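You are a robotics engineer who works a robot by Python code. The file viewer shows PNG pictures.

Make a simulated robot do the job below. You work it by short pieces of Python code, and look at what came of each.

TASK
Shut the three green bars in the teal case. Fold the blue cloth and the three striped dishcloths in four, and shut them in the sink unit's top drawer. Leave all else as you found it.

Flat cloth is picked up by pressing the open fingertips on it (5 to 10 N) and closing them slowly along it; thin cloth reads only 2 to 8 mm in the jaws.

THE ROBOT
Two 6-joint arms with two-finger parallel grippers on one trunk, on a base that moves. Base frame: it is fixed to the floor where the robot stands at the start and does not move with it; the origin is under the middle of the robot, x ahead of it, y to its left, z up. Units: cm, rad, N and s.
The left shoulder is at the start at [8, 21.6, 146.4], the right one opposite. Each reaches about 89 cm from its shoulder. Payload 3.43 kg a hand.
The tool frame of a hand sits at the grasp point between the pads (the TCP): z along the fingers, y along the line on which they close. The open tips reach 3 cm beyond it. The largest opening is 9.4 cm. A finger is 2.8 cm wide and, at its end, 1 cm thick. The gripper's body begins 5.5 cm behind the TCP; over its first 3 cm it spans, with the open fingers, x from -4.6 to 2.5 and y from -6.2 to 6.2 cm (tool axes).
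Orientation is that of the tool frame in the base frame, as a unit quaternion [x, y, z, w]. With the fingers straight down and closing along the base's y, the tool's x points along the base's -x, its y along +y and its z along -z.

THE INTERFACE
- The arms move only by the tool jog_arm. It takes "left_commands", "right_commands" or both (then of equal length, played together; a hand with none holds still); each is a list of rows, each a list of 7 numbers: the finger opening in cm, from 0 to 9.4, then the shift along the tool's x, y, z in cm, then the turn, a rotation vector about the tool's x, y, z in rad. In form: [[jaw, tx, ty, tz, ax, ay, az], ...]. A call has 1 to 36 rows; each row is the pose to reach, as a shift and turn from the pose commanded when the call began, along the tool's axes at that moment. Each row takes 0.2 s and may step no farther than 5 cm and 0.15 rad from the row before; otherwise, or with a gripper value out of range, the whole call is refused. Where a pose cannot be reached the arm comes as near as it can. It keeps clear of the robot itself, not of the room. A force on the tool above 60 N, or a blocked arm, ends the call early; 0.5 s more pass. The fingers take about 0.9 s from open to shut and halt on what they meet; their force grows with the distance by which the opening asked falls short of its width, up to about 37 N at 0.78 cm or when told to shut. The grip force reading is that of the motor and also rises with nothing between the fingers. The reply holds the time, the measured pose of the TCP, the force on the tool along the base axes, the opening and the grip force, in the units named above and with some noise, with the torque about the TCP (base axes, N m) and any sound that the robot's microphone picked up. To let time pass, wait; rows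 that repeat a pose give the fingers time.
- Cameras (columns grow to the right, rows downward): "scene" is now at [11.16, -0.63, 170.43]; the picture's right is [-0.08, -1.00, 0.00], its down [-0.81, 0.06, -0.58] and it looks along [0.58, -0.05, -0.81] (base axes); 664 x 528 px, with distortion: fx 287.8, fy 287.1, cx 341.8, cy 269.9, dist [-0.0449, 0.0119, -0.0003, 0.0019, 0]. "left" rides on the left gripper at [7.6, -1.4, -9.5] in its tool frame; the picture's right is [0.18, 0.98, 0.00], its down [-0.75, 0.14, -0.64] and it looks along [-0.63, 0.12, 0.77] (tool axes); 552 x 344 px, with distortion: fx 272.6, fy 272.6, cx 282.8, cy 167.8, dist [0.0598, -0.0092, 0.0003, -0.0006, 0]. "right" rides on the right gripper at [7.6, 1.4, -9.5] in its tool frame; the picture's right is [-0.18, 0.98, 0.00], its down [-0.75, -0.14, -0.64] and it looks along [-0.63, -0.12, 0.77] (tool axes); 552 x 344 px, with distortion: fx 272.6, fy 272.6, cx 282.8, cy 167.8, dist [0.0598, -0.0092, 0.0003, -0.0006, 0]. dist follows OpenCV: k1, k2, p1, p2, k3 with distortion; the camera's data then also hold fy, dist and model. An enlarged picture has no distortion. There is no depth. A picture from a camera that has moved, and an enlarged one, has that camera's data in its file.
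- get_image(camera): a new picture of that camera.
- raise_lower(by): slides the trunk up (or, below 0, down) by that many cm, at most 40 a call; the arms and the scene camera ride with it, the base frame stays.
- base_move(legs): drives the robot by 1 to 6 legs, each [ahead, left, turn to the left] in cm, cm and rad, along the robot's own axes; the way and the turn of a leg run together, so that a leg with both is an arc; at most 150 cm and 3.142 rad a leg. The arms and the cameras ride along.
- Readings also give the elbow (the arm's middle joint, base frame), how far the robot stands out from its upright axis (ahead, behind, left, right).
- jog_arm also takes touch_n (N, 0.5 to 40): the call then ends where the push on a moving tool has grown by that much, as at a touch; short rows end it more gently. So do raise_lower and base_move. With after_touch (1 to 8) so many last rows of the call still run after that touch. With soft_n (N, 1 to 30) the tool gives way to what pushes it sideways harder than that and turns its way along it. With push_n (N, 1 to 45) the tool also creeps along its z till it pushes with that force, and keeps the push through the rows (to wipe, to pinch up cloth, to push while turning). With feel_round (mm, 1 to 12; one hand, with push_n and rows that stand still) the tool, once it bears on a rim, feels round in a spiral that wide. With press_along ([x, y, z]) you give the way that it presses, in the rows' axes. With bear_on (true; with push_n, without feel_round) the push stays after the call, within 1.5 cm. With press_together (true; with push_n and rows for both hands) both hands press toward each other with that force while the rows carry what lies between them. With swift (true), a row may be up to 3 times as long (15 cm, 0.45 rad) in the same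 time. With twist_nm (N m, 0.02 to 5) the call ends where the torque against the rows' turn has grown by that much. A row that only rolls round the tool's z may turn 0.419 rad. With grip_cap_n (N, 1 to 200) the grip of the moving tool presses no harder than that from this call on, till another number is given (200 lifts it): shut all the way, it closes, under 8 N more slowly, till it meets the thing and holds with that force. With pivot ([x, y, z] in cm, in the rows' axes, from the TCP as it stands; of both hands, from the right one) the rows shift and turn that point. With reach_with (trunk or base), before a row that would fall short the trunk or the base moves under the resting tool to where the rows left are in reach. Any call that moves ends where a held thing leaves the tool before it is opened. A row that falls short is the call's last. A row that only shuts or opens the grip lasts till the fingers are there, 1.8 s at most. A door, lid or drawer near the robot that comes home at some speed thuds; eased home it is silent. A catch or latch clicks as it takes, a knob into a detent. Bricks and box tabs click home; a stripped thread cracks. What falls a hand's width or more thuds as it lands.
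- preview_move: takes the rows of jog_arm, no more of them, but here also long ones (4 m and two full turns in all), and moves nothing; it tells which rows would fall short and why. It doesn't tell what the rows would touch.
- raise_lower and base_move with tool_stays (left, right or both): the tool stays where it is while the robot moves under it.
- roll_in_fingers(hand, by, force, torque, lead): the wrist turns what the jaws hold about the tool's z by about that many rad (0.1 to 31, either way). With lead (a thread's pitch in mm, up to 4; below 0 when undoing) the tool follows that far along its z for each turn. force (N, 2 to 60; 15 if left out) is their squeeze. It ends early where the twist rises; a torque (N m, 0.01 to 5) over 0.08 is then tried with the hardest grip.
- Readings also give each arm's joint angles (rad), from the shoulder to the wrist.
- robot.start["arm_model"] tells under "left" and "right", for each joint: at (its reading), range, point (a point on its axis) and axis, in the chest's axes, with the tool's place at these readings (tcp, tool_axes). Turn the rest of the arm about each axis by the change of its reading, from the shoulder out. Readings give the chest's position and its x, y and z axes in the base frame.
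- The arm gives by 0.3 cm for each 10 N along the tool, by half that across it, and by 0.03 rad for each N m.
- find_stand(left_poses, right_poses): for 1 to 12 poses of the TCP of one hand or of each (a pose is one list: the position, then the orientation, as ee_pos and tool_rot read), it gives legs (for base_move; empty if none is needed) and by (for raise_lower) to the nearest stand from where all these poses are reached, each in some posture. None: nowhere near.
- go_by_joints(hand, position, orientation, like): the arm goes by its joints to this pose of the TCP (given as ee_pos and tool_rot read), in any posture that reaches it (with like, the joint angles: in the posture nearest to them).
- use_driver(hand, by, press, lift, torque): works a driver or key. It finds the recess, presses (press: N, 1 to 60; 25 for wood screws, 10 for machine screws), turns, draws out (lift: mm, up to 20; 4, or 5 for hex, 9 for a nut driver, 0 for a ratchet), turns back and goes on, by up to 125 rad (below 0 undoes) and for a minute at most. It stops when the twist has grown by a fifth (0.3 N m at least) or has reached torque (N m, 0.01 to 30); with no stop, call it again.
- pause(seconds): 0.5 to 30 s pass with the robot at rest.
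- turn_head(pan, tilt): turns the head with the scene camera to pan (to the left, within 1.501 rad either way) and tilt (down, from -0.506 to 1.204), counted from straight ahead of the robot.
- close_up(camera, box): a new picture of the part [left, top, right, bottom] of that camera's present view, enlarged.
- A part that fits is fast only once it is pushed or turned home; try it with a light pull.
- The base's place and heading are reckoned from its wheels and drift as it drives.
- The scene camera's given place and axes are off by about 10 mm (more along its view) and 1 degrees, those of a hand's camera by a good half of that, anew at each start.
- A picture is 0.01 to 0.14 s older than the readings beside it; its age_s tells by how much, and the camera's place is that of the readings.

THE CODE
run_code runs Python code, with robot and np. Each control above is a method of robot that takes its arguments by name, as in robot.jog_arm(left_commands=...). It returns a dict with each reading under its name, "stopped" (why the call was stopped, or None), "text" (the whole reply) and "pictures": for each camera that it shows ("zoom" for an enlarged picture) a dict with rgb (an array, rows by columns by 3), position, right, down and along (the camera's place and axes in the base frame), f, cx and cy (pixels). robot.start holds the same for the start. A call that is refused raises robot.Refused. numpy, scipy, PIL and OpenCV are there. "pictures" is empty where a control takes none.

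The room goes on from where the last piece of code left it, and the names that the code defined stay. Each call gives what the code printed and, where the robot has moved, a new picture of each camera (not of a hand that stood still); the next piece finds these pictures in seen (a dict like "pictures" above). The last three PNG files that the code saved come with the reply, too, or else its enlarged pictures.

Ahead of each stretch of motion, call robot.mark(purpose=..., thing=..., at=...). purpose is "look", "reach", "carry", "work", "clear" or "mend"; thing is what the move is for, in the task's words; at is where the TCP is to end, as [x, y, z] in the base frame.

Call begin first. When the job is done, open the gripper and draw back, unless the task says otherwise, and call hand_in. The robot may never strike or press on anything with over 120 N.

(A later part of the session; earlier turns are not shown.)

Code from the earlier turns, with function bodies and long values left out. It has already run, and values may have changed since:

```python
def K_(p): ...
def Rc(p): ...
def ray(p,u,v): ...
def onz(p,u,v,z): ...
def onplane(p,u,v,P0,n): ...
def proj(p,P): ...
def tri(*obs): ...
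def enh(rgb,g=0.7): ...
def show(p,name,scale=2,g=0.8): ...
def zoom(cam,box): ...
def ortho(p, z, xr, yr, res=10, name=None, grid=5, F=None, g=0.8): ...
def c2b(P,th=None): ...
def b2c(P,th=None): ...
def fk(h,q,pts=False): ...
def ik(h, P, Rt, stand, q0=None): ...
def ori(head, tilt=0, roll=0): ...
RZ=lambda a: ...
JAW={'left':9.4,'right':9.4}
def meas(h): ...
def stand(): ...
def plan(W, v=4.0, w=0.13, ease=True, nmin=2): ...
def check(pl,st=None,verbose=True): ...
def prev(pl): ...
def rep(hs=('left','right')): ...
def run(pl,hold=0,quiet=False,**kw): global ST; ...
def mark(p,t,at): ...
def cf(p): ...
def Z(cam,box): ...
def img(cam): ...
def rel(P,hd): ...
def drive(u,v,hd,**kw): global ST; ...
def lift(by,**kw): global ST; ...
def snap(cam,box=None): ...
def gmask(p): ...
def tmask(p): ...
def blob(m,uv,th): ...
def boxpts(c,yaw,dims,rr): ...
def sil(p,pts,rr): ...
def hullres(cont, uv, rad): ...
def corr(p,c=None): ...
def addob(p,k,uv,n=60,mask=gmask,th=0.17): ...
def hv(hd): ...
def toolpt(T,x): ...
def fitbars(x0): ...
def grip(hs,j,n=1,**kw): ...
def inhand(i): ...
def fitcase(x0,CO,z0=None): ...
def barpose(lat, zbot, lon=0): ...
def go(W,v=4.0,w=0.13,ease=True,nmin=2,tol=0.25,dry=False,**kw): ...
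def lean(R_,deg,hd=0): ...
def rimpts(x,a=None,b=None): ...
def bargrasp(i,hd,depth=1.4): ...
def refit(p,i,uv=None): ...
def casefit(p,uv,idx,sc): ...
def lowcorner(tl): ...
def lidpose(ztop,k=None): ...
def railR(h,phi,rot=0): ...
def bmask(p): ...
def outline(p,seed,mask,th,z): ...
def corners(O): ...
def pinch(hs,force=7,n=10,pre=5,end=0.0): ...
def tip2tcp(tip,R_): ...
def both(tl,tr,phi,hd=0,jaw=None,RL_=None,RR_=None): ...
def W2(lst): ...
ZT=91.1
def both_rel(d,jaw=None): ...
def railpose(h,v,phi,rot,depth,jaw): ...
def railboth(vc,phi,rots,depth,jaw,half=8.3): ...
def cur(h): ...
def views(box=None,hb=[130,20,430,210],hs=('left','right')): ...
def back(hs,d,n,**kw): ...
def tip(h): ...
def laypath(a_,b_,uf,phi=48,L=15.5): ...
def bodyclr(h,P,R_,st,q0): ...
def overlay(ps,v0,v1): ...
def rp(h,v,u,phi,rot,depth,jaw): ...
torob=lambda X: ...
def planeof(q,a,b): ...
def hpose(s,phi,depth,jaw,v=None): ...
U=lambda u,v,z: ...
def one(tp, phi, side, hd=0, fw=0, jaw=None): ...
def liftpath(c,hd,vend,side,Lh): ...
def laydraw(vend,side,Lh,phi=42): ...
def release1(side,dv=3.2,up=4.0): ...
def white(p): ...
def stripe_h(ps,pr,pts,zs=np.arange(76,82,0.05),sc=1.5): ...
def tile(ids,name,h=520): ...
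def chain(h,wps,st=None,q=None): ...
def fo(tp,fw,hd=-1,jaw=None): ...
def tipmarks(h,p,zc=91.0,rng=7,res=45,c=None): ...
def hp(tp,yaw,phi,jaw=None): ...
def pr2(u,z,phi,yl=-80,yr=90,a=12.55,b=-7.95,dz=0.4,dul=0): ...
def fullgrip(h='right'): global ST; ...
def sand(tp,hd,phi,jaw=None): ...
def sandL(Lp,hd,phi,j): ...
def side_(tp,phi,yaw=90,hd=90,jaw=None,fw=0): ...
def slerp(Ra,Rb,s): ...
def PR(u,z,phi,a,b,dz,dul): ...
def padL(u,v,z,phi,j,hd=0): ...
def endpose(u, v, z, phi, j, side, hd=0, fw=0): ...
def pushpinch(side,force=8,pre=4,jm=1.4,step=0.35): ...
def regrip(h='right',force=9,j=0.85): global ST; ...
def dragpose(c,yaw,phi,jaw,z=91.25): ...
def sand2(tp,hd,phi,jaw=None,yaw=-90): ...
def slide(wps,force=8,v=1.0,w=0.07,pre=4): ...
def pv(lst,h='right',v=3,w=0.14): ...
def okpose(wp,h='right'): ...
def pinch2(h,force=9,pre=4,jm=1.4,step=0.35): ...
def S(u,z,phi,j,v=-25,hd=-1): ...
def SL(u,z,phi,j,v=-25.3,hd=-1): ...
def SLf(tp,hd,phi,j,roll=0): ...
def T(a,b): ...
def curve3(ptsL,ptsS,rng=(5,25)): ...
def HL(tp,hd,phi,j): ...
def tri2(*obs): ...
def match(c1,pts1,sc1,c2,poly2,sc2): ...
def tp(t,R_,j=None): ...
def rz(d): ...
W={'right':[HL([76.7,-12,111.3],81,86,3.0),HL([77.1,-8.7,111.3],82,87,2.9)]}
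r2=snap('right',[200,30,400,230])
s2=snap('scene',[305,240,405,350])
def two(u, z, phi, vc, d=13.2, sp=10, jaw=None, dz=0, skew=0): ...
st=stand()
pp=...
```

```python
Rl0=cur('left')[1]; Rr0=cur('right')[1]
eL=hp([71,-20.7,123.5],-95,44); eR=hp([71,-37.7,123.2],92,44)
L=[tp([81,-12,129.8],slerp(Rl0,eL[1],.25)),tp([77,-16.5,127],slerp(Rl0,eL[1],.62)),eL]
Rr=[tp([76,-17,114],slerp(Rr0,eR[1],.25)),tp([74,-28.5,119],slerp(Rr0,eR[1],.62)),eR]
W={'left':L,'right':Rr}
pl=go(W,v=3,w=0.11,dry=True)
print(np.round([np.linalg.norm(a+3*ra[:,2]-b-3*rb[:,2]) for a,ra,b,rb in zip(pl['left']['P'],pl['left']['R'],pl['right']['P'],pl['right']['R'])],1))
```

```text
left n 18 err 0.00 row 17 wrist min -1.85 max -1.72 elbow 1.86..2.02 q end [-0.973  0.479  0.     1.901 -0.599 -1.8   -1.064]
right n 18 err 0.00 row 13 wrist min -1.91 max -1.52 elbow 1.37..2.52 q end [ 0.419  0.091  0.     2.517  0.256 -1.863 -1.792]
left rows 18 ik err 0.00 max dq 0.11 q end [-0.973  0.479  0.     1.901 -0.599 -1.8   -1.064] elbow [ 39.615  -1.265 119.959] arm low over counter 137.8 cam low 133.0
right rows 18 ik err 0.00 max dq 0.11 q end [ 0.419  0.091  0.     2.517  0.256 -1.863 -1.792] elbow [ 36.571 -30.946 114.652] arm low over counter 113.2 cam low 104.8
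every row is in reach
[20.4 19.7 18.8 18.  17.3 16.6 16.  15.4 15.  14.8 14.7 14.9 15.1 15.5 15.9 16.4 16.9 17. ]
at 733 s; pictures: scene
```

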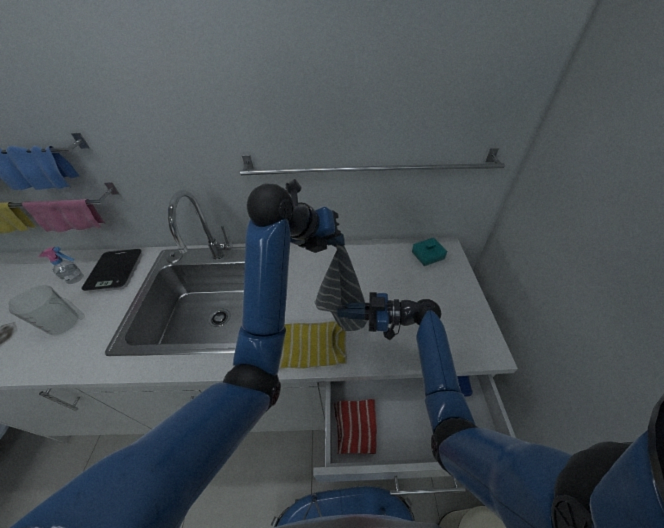

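```python
eL=hp([71,-18.7,123.5],-93,44); eR=hp([71,-39.2,123.3],92,44)
L=[tp([81,-11.7,129.8],slerp(Rl0,eL[1],.25)),tp([77,-15.5,127],slerp(Rl0,eL[1],.62)),eL]
Rr=[tp([76,-17.3,114],slerp(Rr0,eR[1],.25)),tp([74,-29.5,119],slerp(Rr0,eR[1],.62)),eR]
mark('mend','grey striped dishcloth',eR[0])
go({'left':L,'right':Rr},v=3,w=0.11)
r1=snap('right'); show(r1,'a',1.8)
l1=snap('left'); show(l1,'c',1.8)
s2=snap('scene',[340,220,520,400]); show(s2,'b',1.3)
```

```text
left P [ 68.822 -18.756 125.66 ] z [ 0.694 -0.    -0.72 ] F [ 1.264 -1.001  0.2  ] open 0.18 grip 36.8 q [-0.946  0.447  0.     1.963 -0.585 -1.815 -1.059]
right P [ 68.873 -39.227 125.48 ] z [ 0.696  0.006 -0.718] F [-3.589  4.997 -0.6  ] open 0.51 grip 36.8 q [ 0.476  0.105  0.     2.503  0.302 -1.869 -1.822]
stand [ 20.748  -7.496   0.062 150.39 ] stopped: None t 737.1 []
at 738 s; pictures: scene, right, left, a.png, c.png, b.png
```

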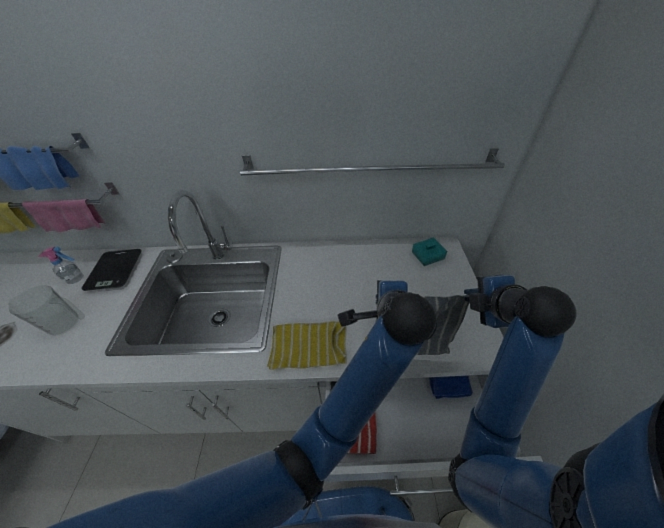

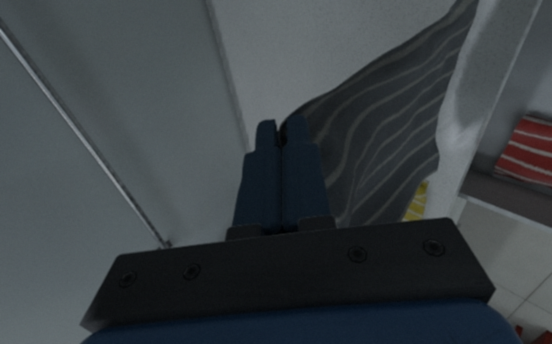

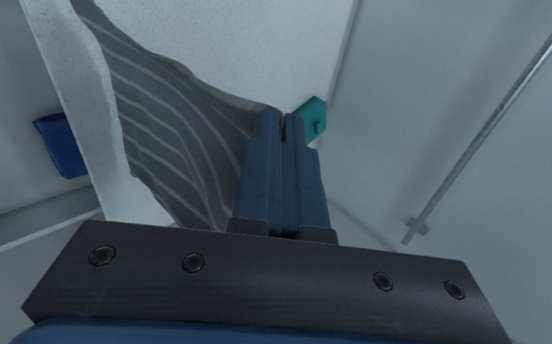

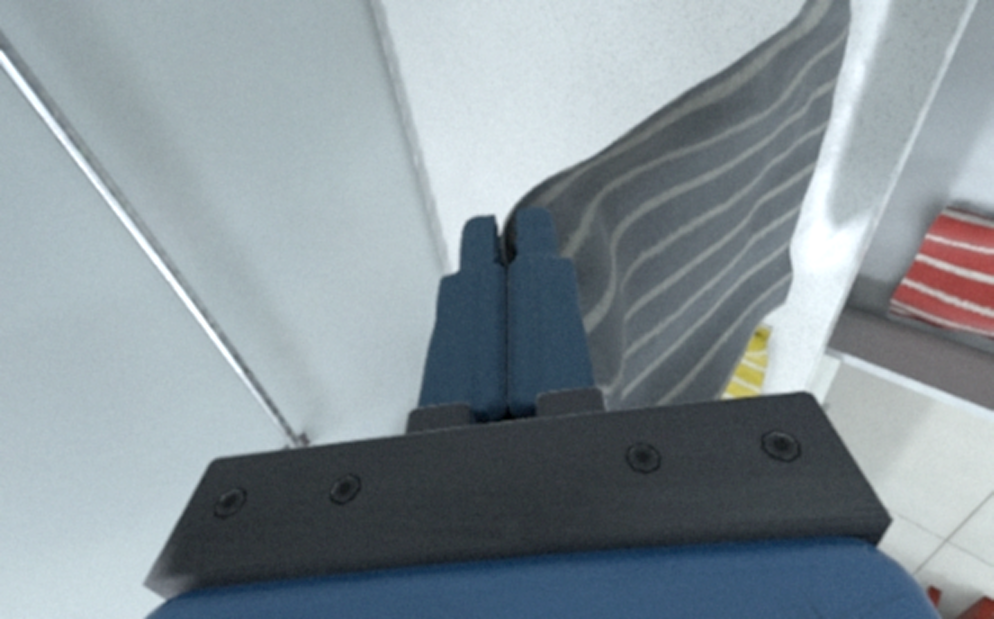

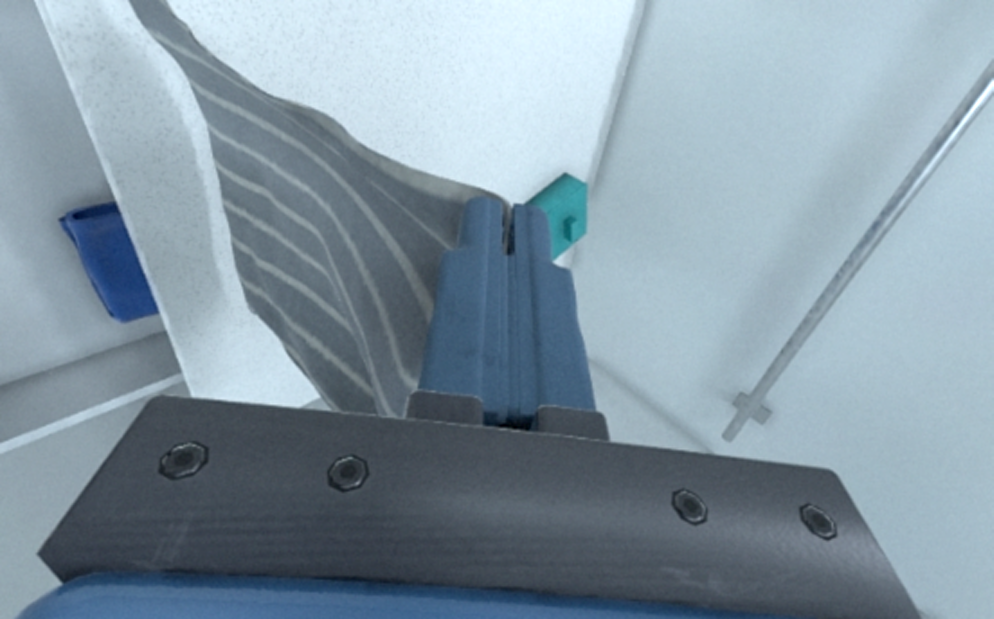

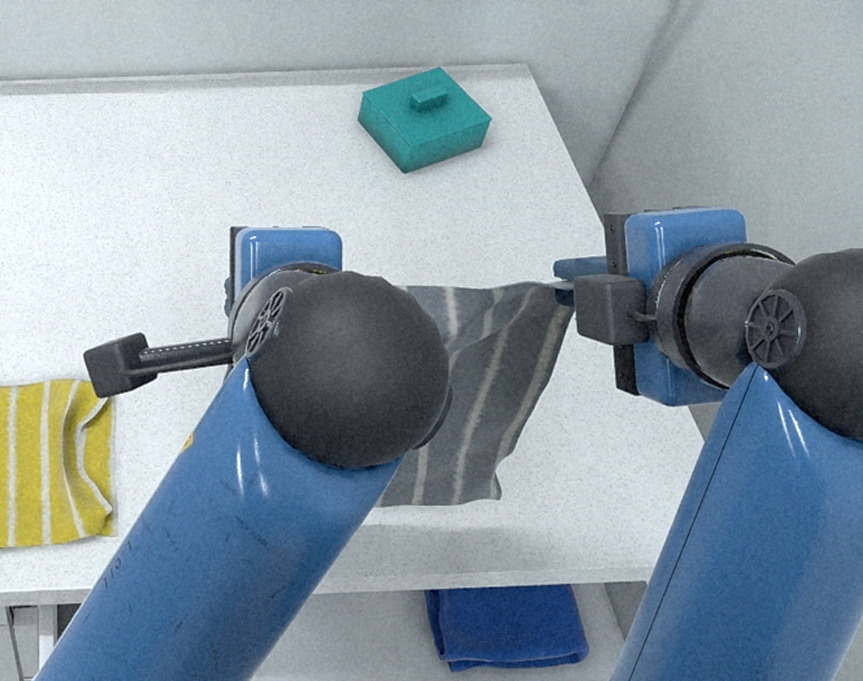

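```python
s3=snap('scene',[415,280,485,362]); show(s3,'b',1.4)
l3=snap('left',[40,0,240,240]); show(l3,'c',1.8)
r3=snap('right',[340,0,552,240]); show(r3,'a',1.8)
print(tri2((corr(s2),500/1.3,498/1.3),(corr(l1),250/1.8,310/1.8)))
```

```text
(array([ 71.432, -42.245,  94.435]), 0.5713831493955565)
at 740 s; pictures: b.png, c.png, a.png
```

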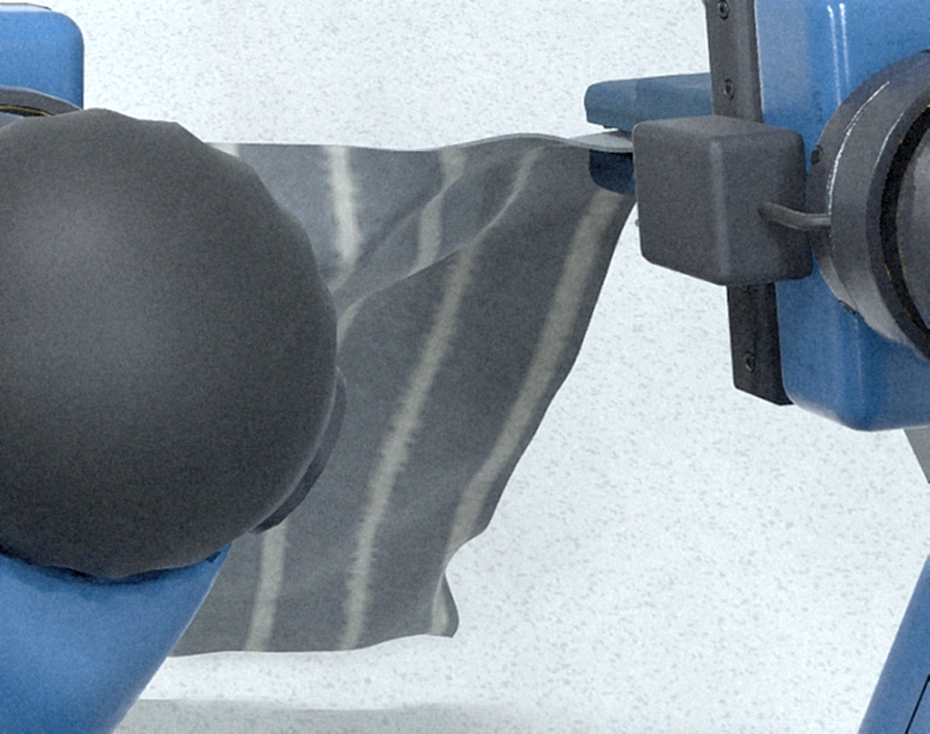

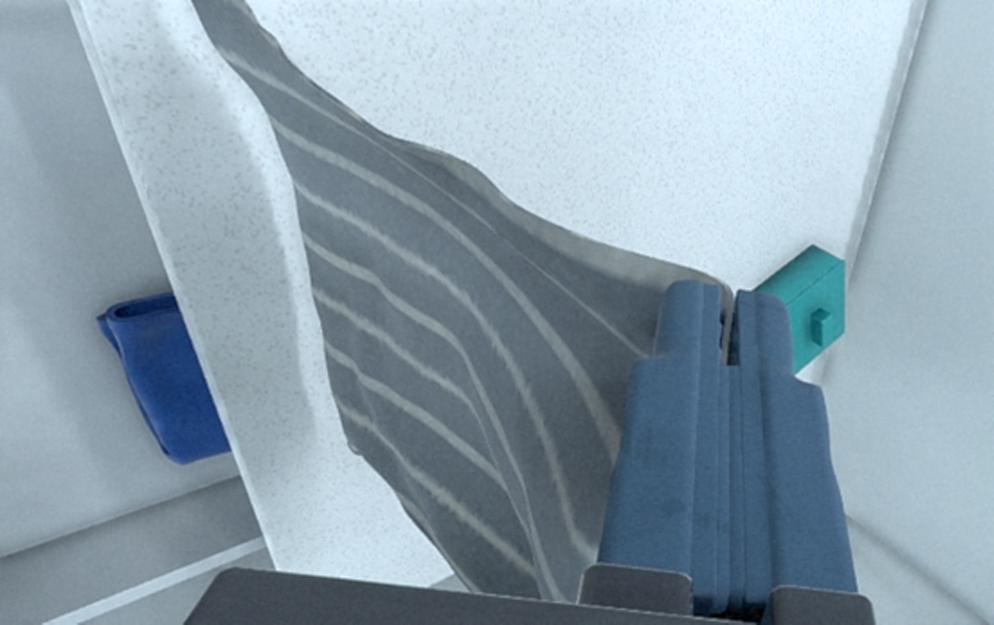

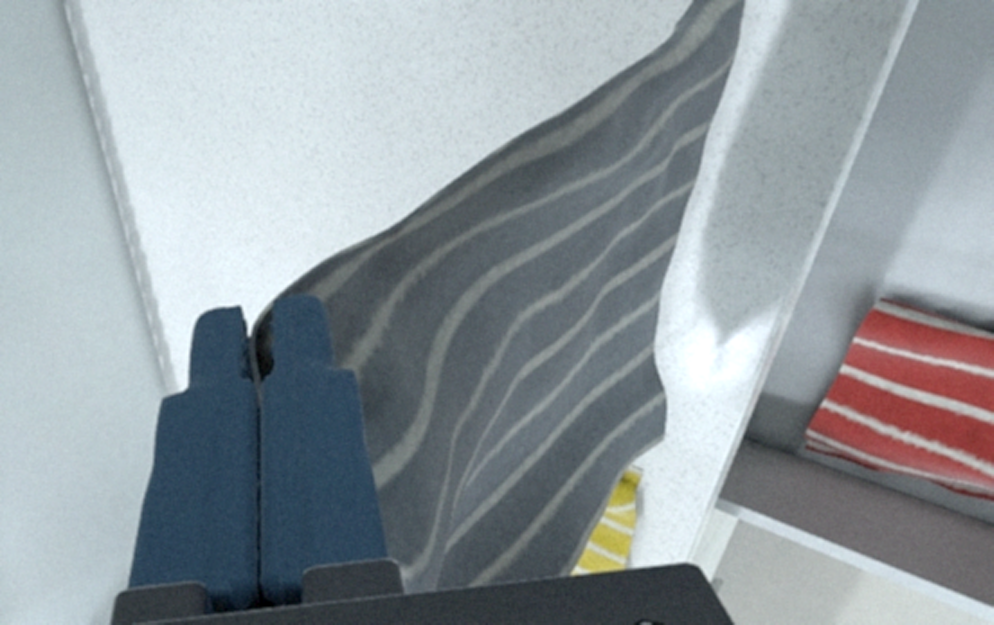

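```python
def pg(u,z,phi,j=None): return (hp([u,-18.3,z+0.1],-92,phi,j),hp([u,-39.7,z-0.1],91,phi,j))
S=[pg(71.4,122.3,44),pg(73,119.9,44),pg(76.2,117.3,43),pg(81,113.3,42),pg(86.4,108.3,41),pg(90.8,103.9,40)]
pl=go(W2(S),v=2.6,dry=True)
mark('work','grey striped dishcloth',S[-1][1][0])
go(W2(S),v=2.6)
s2=snap('scene',[335,260,480,400]); show(s2,'b',1.5)
r1=snap('right'); show(r1,'a',1.8)
```

```text
left n 13 err 0.00 row 0 wrist min -1.80 max -1.01 elbow 0.86..1.96 q end [-0.658  0.718  0.     0.857 -0.439 -1.014 -0.883]
right n 13 err 0.00 row 12 wrist min -1.85 max -1.15 elbow 1.49..2.49 q end [ 0.302  0.333  0.     1.493  0.168 -1.147 -1.843]
left rows 13 ik err 0.00 max dq 0.15 q end [-0.658  0.718  0.     0.857 -0.439 -1.014 -0.883] elbow [ 49.405  -0.446 125.556] arm low over counter 122.0 cam low 113.7
right rows 13 ik err 0.00 max dq 0.11 q end [ 0.302  0.333  0.     1.493  0.168 -1.147 -1.843] elbow [ 44.951 -32.178 117.372] arm low over counter 120.0 cam low 113.5
every row is in reach
left P [ 88.744 -18.318 106.35 ] z [ 0.644 -0.003 -0.765] F [-0.458  0.98   1.   ] open 0.18 grip 36.4 q [-0.66   0.712  0.     0.871 -0.436 -1.016 -0.885]
right P [ 88.894 -39.603 106.15 ] z [ 0.65   0.002 -0.76 ] F [-3.843  2.001  1.6  ] open 0.51 grip 37.1 q [ 0.302  0.33   0.     1.496  0.175 -1.14  -1.85 ]
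stand [ 20.702  -7.469   0.062 150.39 ] stopped: None t 743.0 []
at 743 s; pictures: scene, right, left, b.png, a.png
```

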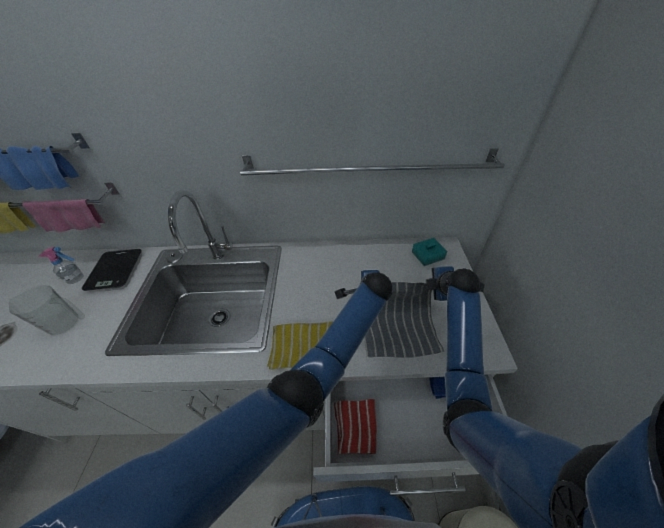

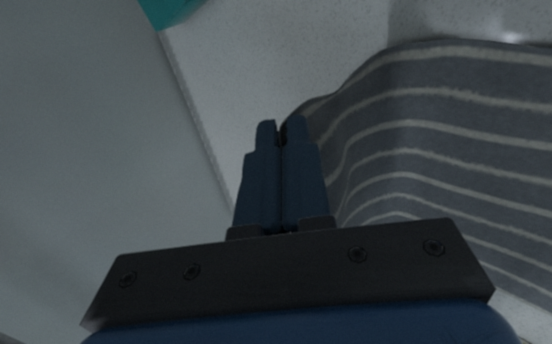

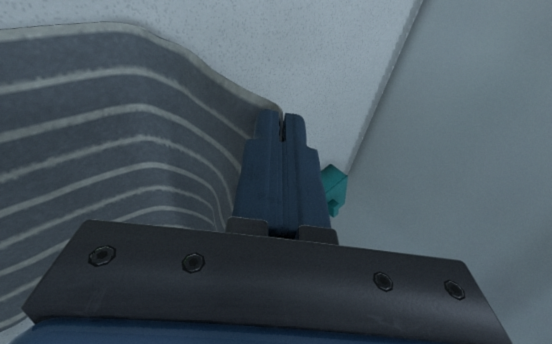

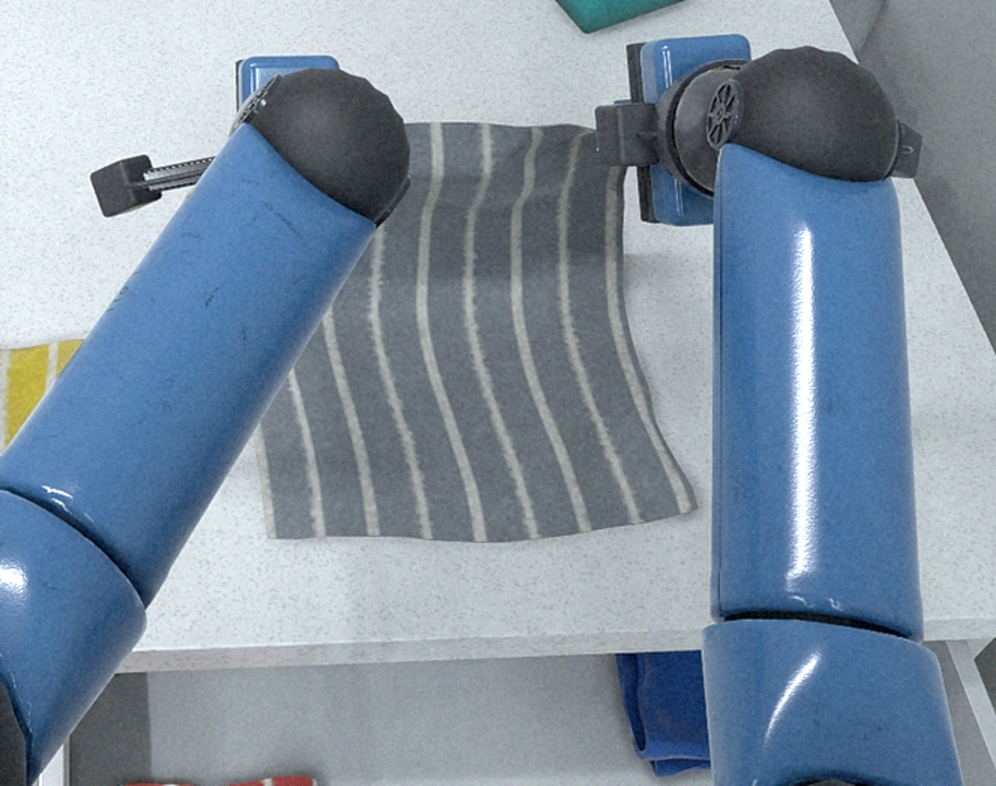

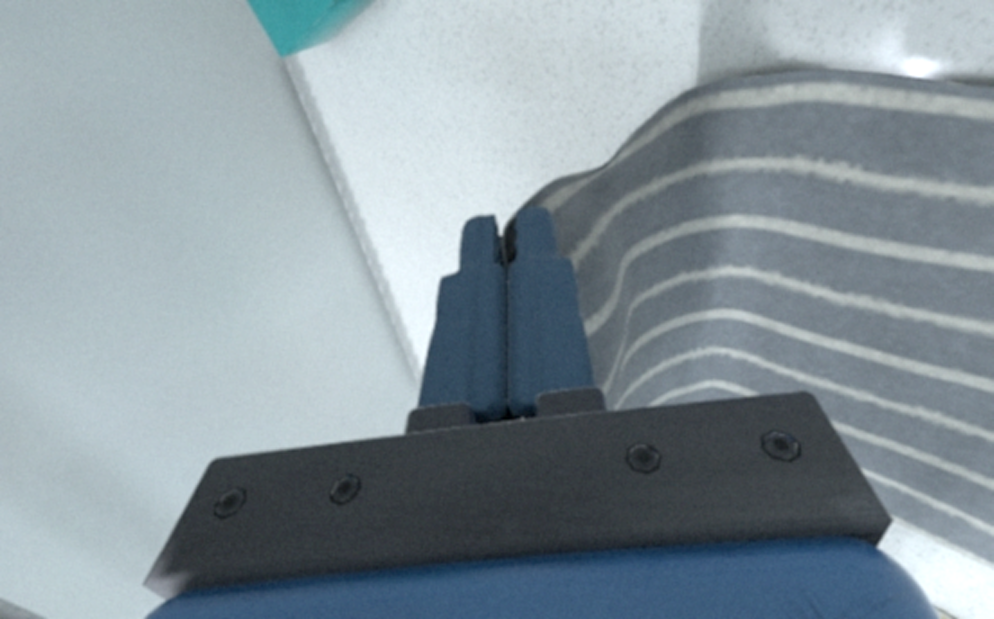

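```python
c=corr(s2)
for x,y in [(268,537),(370,536),(480,541),(590,532),(697,510),(640,380),(258,420)]: print(onz(c,x/1.5,y/1.5,ZT))
```

```text
[ 72.732 -16.996  91.1  ]
[ 72.464 -22.768  91.1  ]
[ 71.813 -28.92   91.1  ]
[ 71.995 -35.249  91.1  ]
[ 72.974 -41.692  91.1  ]
[ 81.574 -40.761  91.1  ]
[ 80.18  -17.241  91.1  ]
at 743 s; pictures: none, as the robot has not moved
```

```python
def pg(u,z,phi,j=None): return (hp([u,-18.6,z+0.05],-92,phi,j),hp([u,-40.0,z-0.05],91,phi,j))
S=[pg(87.8,103.7,39),pg(81.6,99.3,37),pg(77.6,95.3,35),pg(75,92.5,35)]
mark('work','grey striped dishcloth',S[-1][1][0])
go(W2(S),v=2.4)
s2=snap('scene',[335,280,480,400]); show(s2,'b',1.5)
r1=snap('right'); show(r1,'a',1.8)
l1=snap('left'); show(l1,'c',1.8)
```

```text
left P [ 73.166 -18.588  95.03 ] z [ 0.575  0.002 -0.818] F [1.924 0.011 2.5  ] open 0.18 grip 37.2 q [-0.834  0.356  0.     1.147 -0.475 -1.086 -0.702]
right P [ 73.291 -39.97   94.91 ] z [ 0.576  0.001 -0.818] F [-3.25   1.911  0.   ] open 0.51 grip 37.5 q [ 0.412 -0.059  0.     1.672  0.232 -1.04  -2.002]
stand [ 20.722  -7.472   0.062 150.39 ] stopped: None t 745.6 []
at 746 s; pictures: scene, right, left, b.png, a.png, c.png
```

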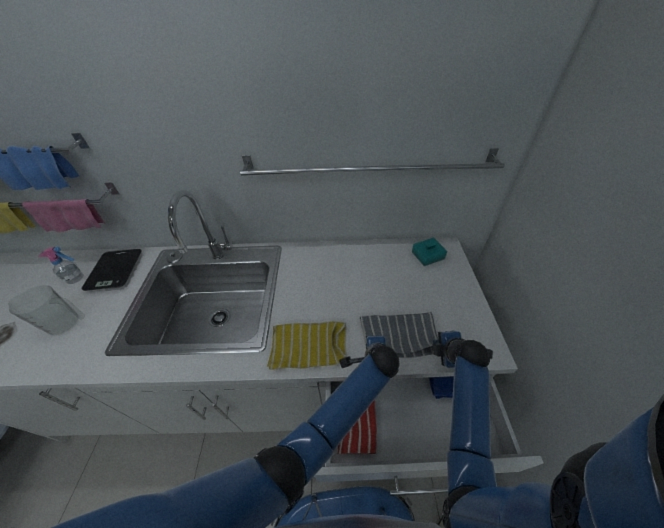

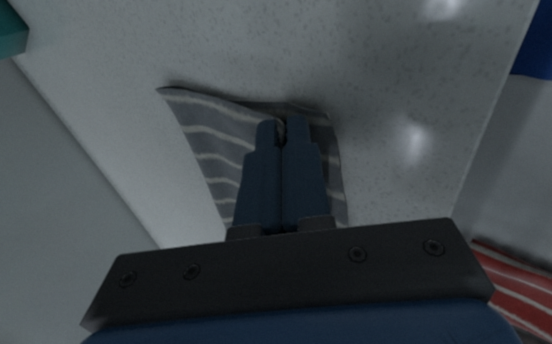

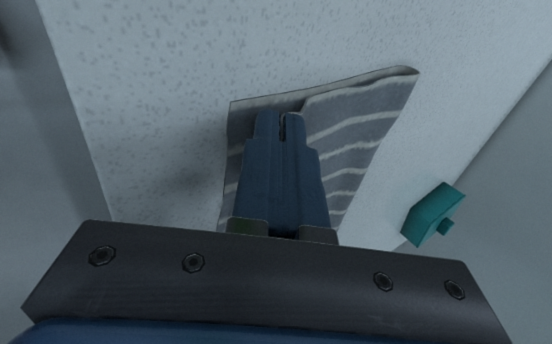

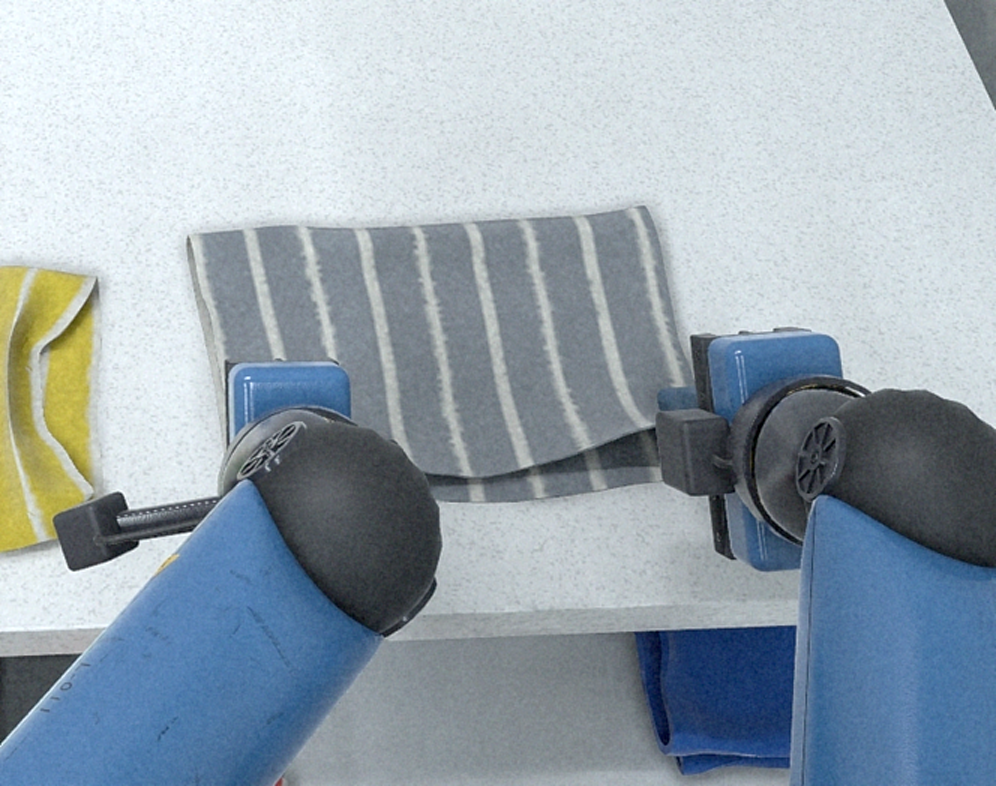

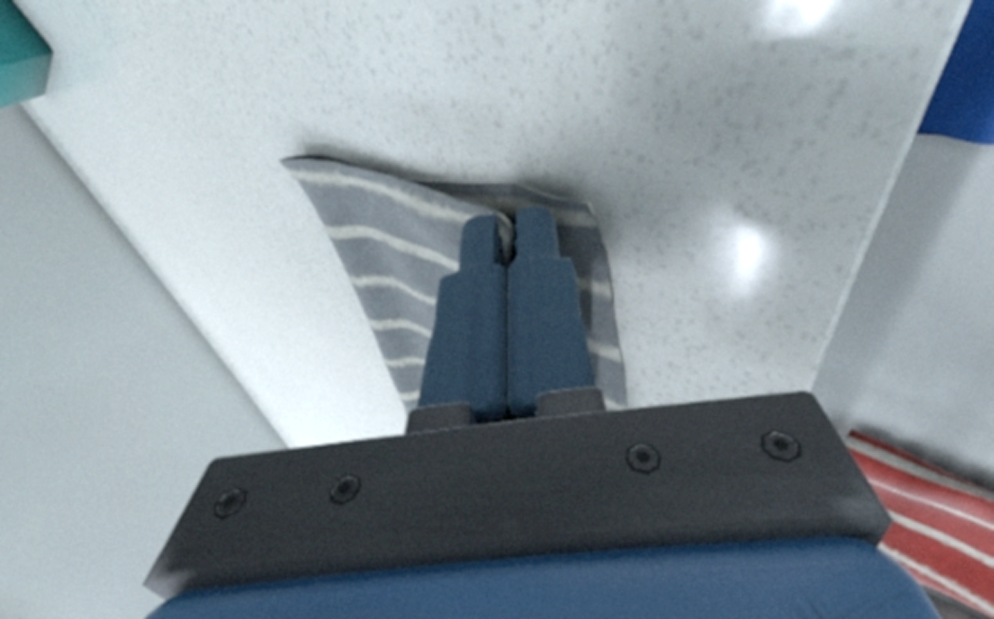

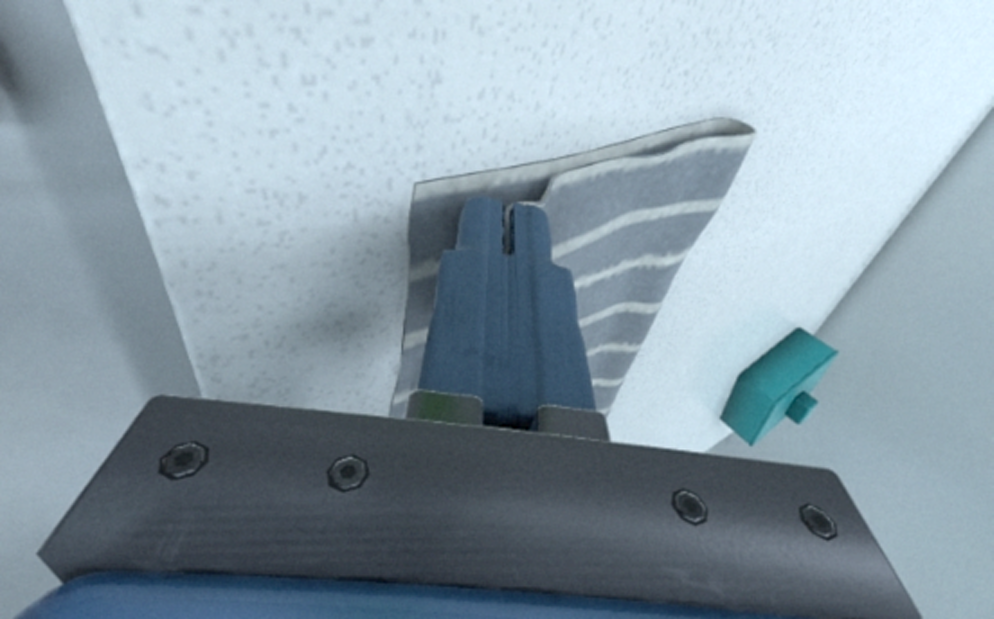

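```python
def slideh(h,wps,force=8,v=1.0,w=0.07,pre=4):
    P,R_=cur(h); pl=plan({h:wps},v,w,True,2); d=pl[h]
    d['rows']=np.vstack([[np.r_[JAW[h],np.zeros(6)]]*pre,d['rows']]) if pre else d['rows']
    print(len(d['rows']))
    return run(pl,push_n=force,press_along=[float(x) for x in np.array([0,0,-1.])@R_])
def pg(u,z,phi,j=None): return (hp([u,-18.4,z+0.05],-92,phi,j),hp([u,-40.0,z-0.05],91,phi,j))
mark('clear','grey striped dishcloth',pg(70.5,96,38)[1][0])
go(W2([pg(74.3,92.5,35)]),v=0.6)
grip(['left','right'],2.4,1)
go(W2([pg(72.3,93.0,36,2.4),pg(70,94.6,38,2.6),pg(68.5,98,38,3)]),v=1.8)
s2=snap('scene',[255,280,480,400]); show(s2,'b',1.6)
```

```text
left P [ 72.439 -18.386  95.02 ] z [ 0.575  0.002 -0.818] F [ 1.743 -1.176  1.2  ] open 0.18 grip 36.8 q [-0.843  0.335  0.     1.176 -0.475 -1.098 -0.7  ]
right P [ 72.559 -39.929  94.95 ] z [ 0.576  0.001 -0.818] F [-3.106  2.192 -0.4  ] open 0.51 grip 36.7 q [ 0.419 -0.077  0.     1.693  0.236 -1.044 -2.009]
stand [ 20.672  -7.465   0.062 150.39 ] stopped: None t 746.5 []
left P [ 72.468 -18.39   94.97 ] z [ 0.575  0.002 -0.818] F [ 1.446 -1.13   1.1  ] open 2.39 grip 0.1 q [-0.843  0.335  0.     1.175 -0.475 -1.098 -0.698]
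right P [ 72.635 -39.961  94.96 ] z [ 0.576  0.001 -0.818] F [-2.992  2.276 -0.5  ] open 2.42 grip 0.1 q [ 0.419 -0.075  0.     1.691  0.236 -1.044 -2.009]
stand [ 20.73   -7.484   0.062 150.39 ] stopped: None t 747.5 []
left P [ 66.514 -18.365 100.42 ] z [ 0.617 -0.001 -0.787] F [-0.372 -0.449  1.3  ] open 2.99 grip 0.0 q [-0.953  0.185  0.     1.538 -0.52  -1.302 -0.684]
right P [ 66.643 -39.99  100.4  ] z [ 0.618  0.007 -0.786] F [-4.316  2.882  1.1  ] open 2.92 grip 0.0 q [ 0.513 -0.248  0.     2.002  0.304 -1.157 -2.079]
stand [ 20.691  -7.478   0.062 150.39 ] stopped: None t 749.2 []
at 749 s; pictures: scene, right, left, b.png
```

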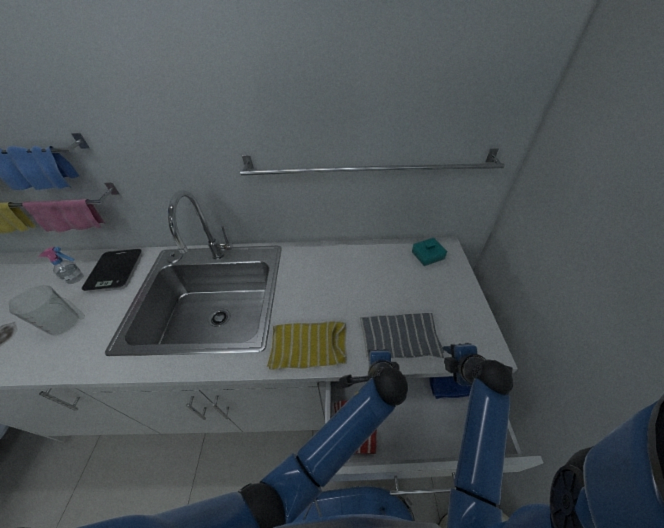

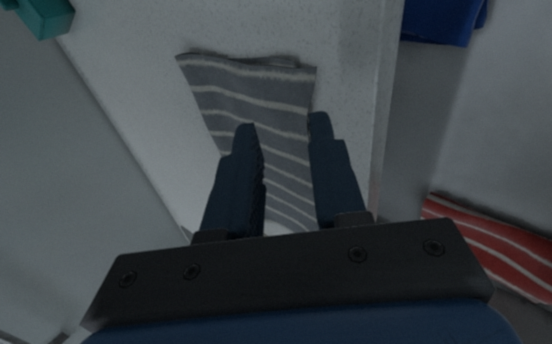

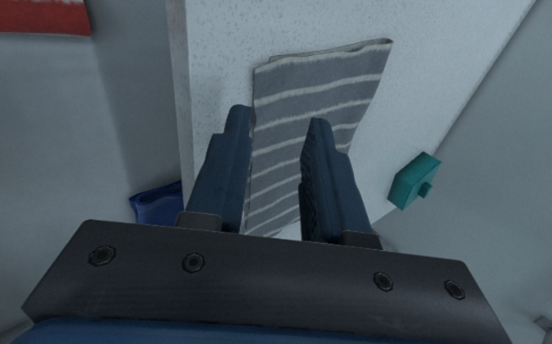

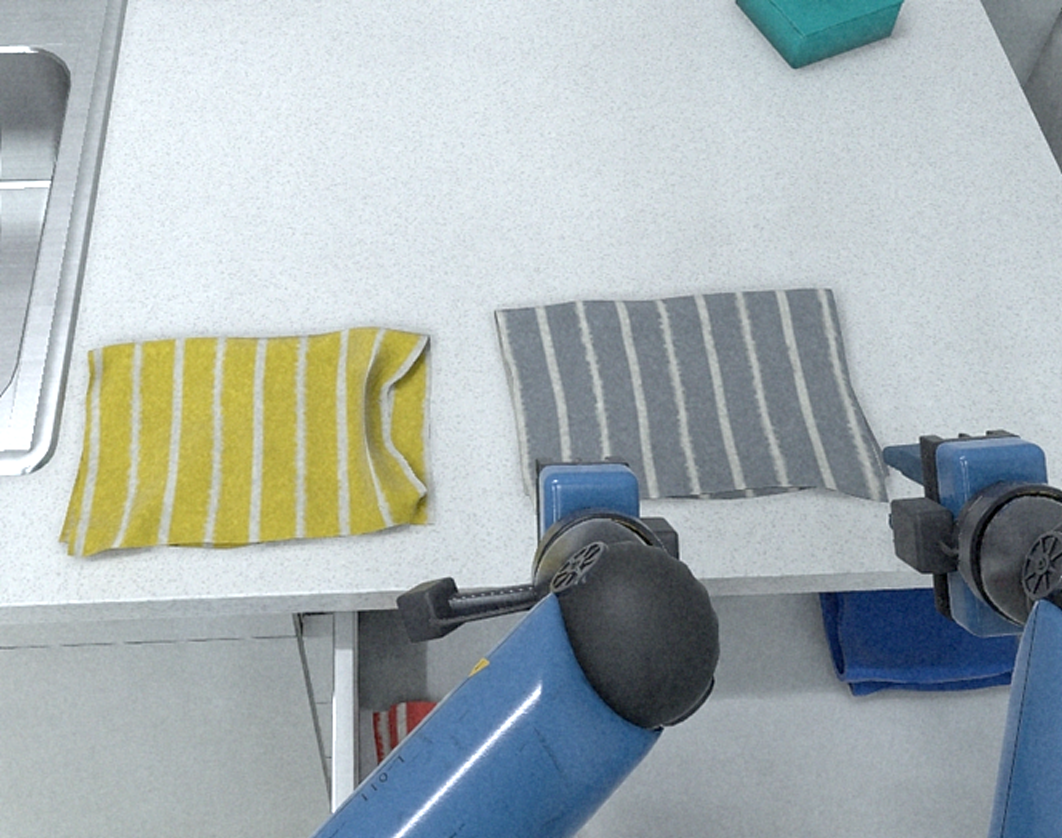

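```python
im=ortho(corr(s2),91.2,(62,92),(-46,20),res=16,name='a',grid=2)
```

```text
at 749 s; pictures: a.png
```

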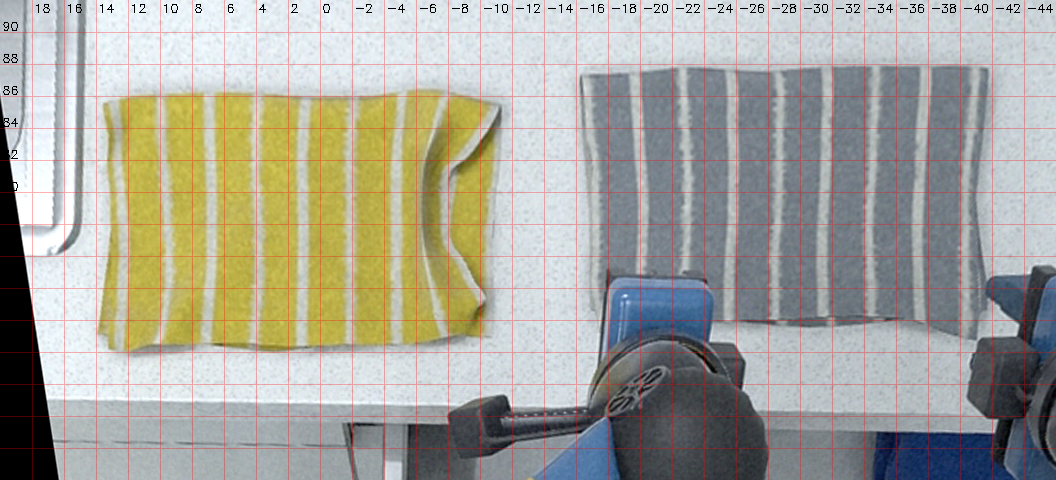

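```python
Rl0=cur('left')[1]; e=dragpose((78.2,1.4),-170,0,9,91.55)
L=[tp([72,-10,100],slerp(Rl0,e[1],.45),6),tp([77.5,0,97.5],slerp(Rl0,e[1],.9),9),dragpose((78.2,1.4),-170,0,9,94),e]
Rr=[hp([66.5,-35,99],90,40,4),hp([64,-27,99],90,44,5),hp([63,-24,98.5],90,46,5.5),hp([63,-23,98.5],90,46,5.5)]
pl=go({'left':L,'right':Rr},v=3.5,dry=True)
SL=[dragpose((78.6,-0.6),-140,0,9,91.3),dragpose((78.6,-2.0),-110,0,9,91.3),dragpose((78.0,-3.3),-84,0,9,91.3),dragpose((76.2,-3.5),-80,0,9,91.3)]
chain('left',SL,q=np.array([-.3,.4,0,1.2,0,-1.5,-2.8]))
```

```text
left n 15 err 0.00 row 11 wrist min -1.67 max -1.31 elbow 0.99..1.69 q end [-0.314  0.515  0.     0.994  0.    -1.509 -2.714]
right n 15 err 0.00 row 11 wrist min -1.15 max -0.84 elbow 2.00..2.16 q end [-0.268 -0.522  0.     2.136 -0.311 -0.864 -1.131]
left rows 15 ik err 0.00 max dq 0.19 q end [-0.314  0.515  0.     0.994  0.    -1.509 -2.714] elbow [ 47.726   9.265 120.698] arm low over counter 115.1 cam low 104.0
right rows 15 ik err 0.00 max dq 0.22 q end [-0.268 -0.522  0.     2.136 -0.311 -0.864 -1.131] elbow [ 15.933 -33.317 117.136] arm low over counter None cam low 107.2
every row is in reach
[78.6 -0.6 94.3] err 0.00 [-0.35  0.55  0.    0.92  0.   -1.47 -2.16]
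[78.6 -2.  94.3] err 0.00 [-0.37  0.57  0.    0.89  0.   -1.46 -1.61]
[78.  -3.3 94.3] err 0.00 [-0.4   0.56  0.    0.9   0.   -1.47 -1.13]
[76.2 -3.5 94.3] err 0.00 [-0.42  0.5   0.    1.01  0.   -1.51 -1.04]
at 749 s; pictures: scene
```

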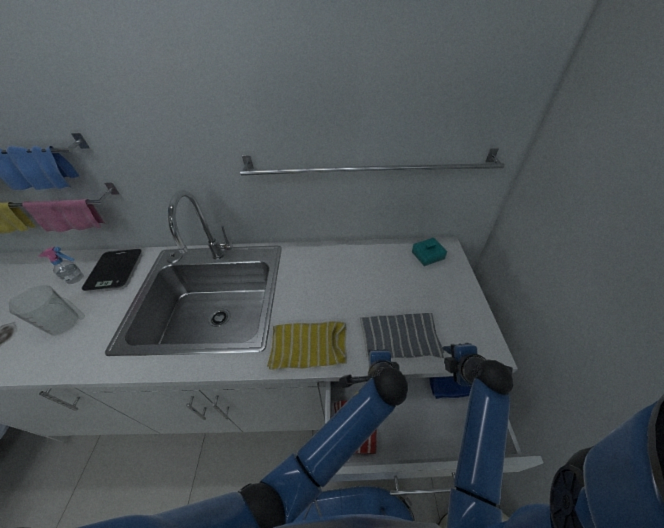

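```python
mark('reach','yellow striped dishcloth',e[0])
go({'left':L},v=3.5)
SL=[dragpose((78.6,-0.6),-140,0,9,91.55),dragpose((78.6,-2.0),-110,0,9,91.55),dragpose((78.0,-3.3),-84,0,9,91.55),dragpose((76.5,-3.5),-80,0,9,91.55)]
mark('work','yellow striped dishcloth',SL[-1][0])
slideh('left',SL,force=8,v=1.0,w=0.07,pre=4)
s2=snap('scene',[265,290,385,400]); show(s2,'b',1.4)
im=ortho(corr(s2),91.2,(60,92),(-20,14),res=24,name='a',grid=2)
```

```text
left P [78.098  1.459 94.55 ] z [-0.004 -0.002 -1.   ] F [0.537 1.537 1.3  ] open 8.97 grip 0.0 q [-0.312  0.511  0.     1.     0.003 -1.515 -2.716]
stand [ 20.701  -7.479   0.062 150.39 ] stopped: None t 752.5 []
31
left P [76.513 -3.509 94.23 ] z [ 0.003 -0.003 -1.   ] F [1.975 1.014 7.5  ] open 8.97 grip 0.1 q [-0.414  0.508  0.     0.997  0.    -1.499 -1.049]
stand [ 20.651  -7.471   0.062 150.39 ] stopped: None t 759.1 []
at 759 s; pictures: scene, left, b.png, a.png
```

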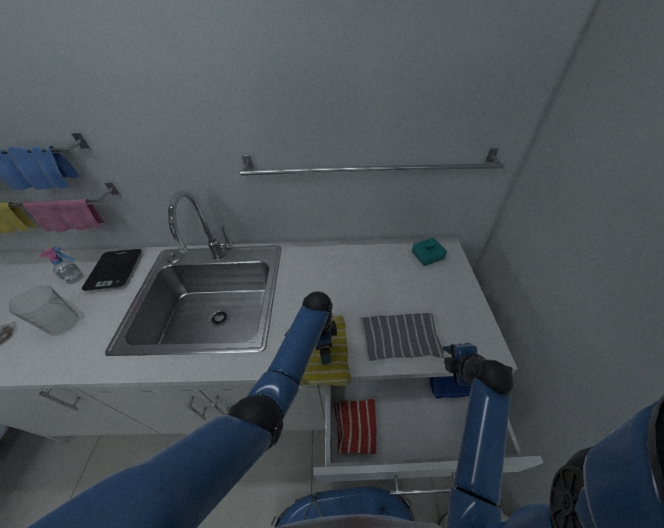

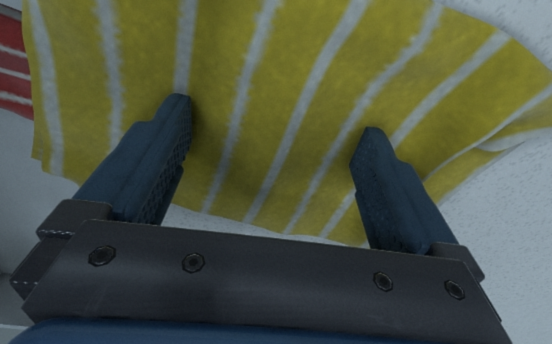

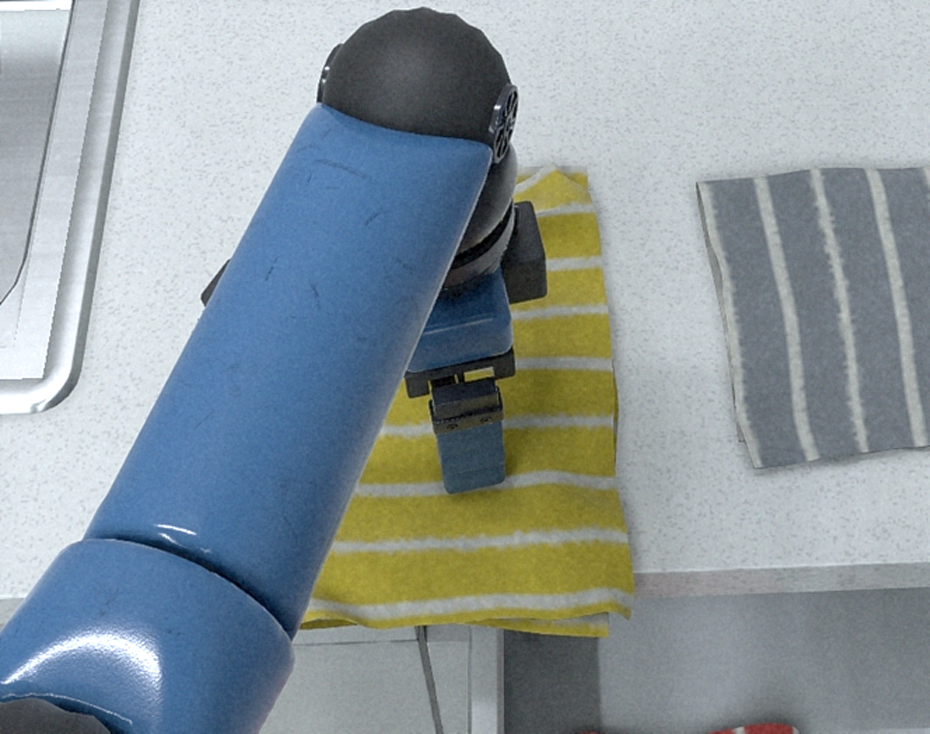

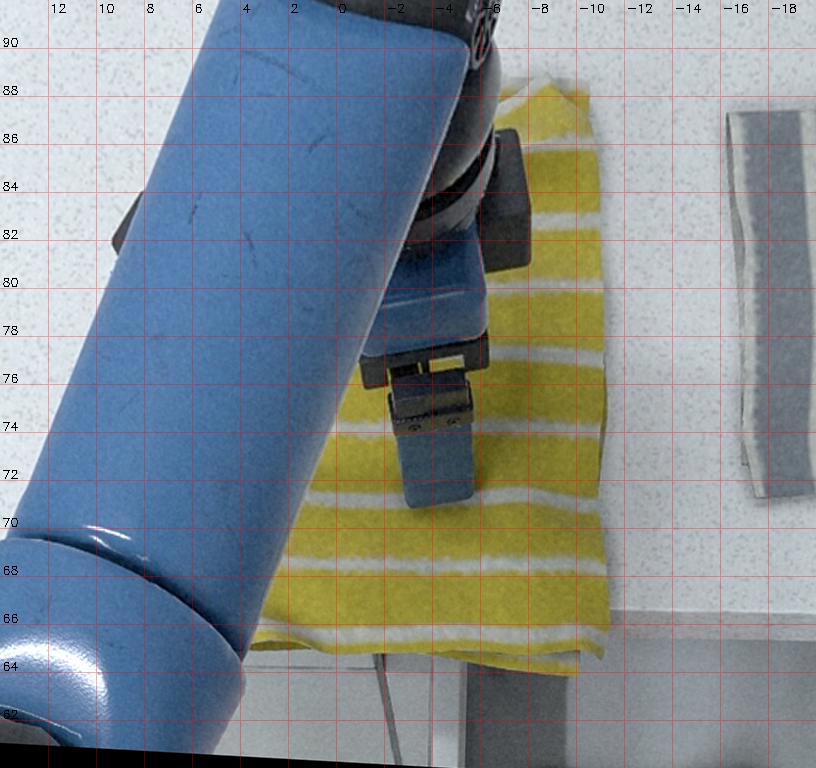

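```python
l1=snap('left')
im=ortho(corr(l1),91.2,(60,92),(-20,14),res=24,name='a',grid=2)
```

```text
at 759 s; pictures: a.png
```

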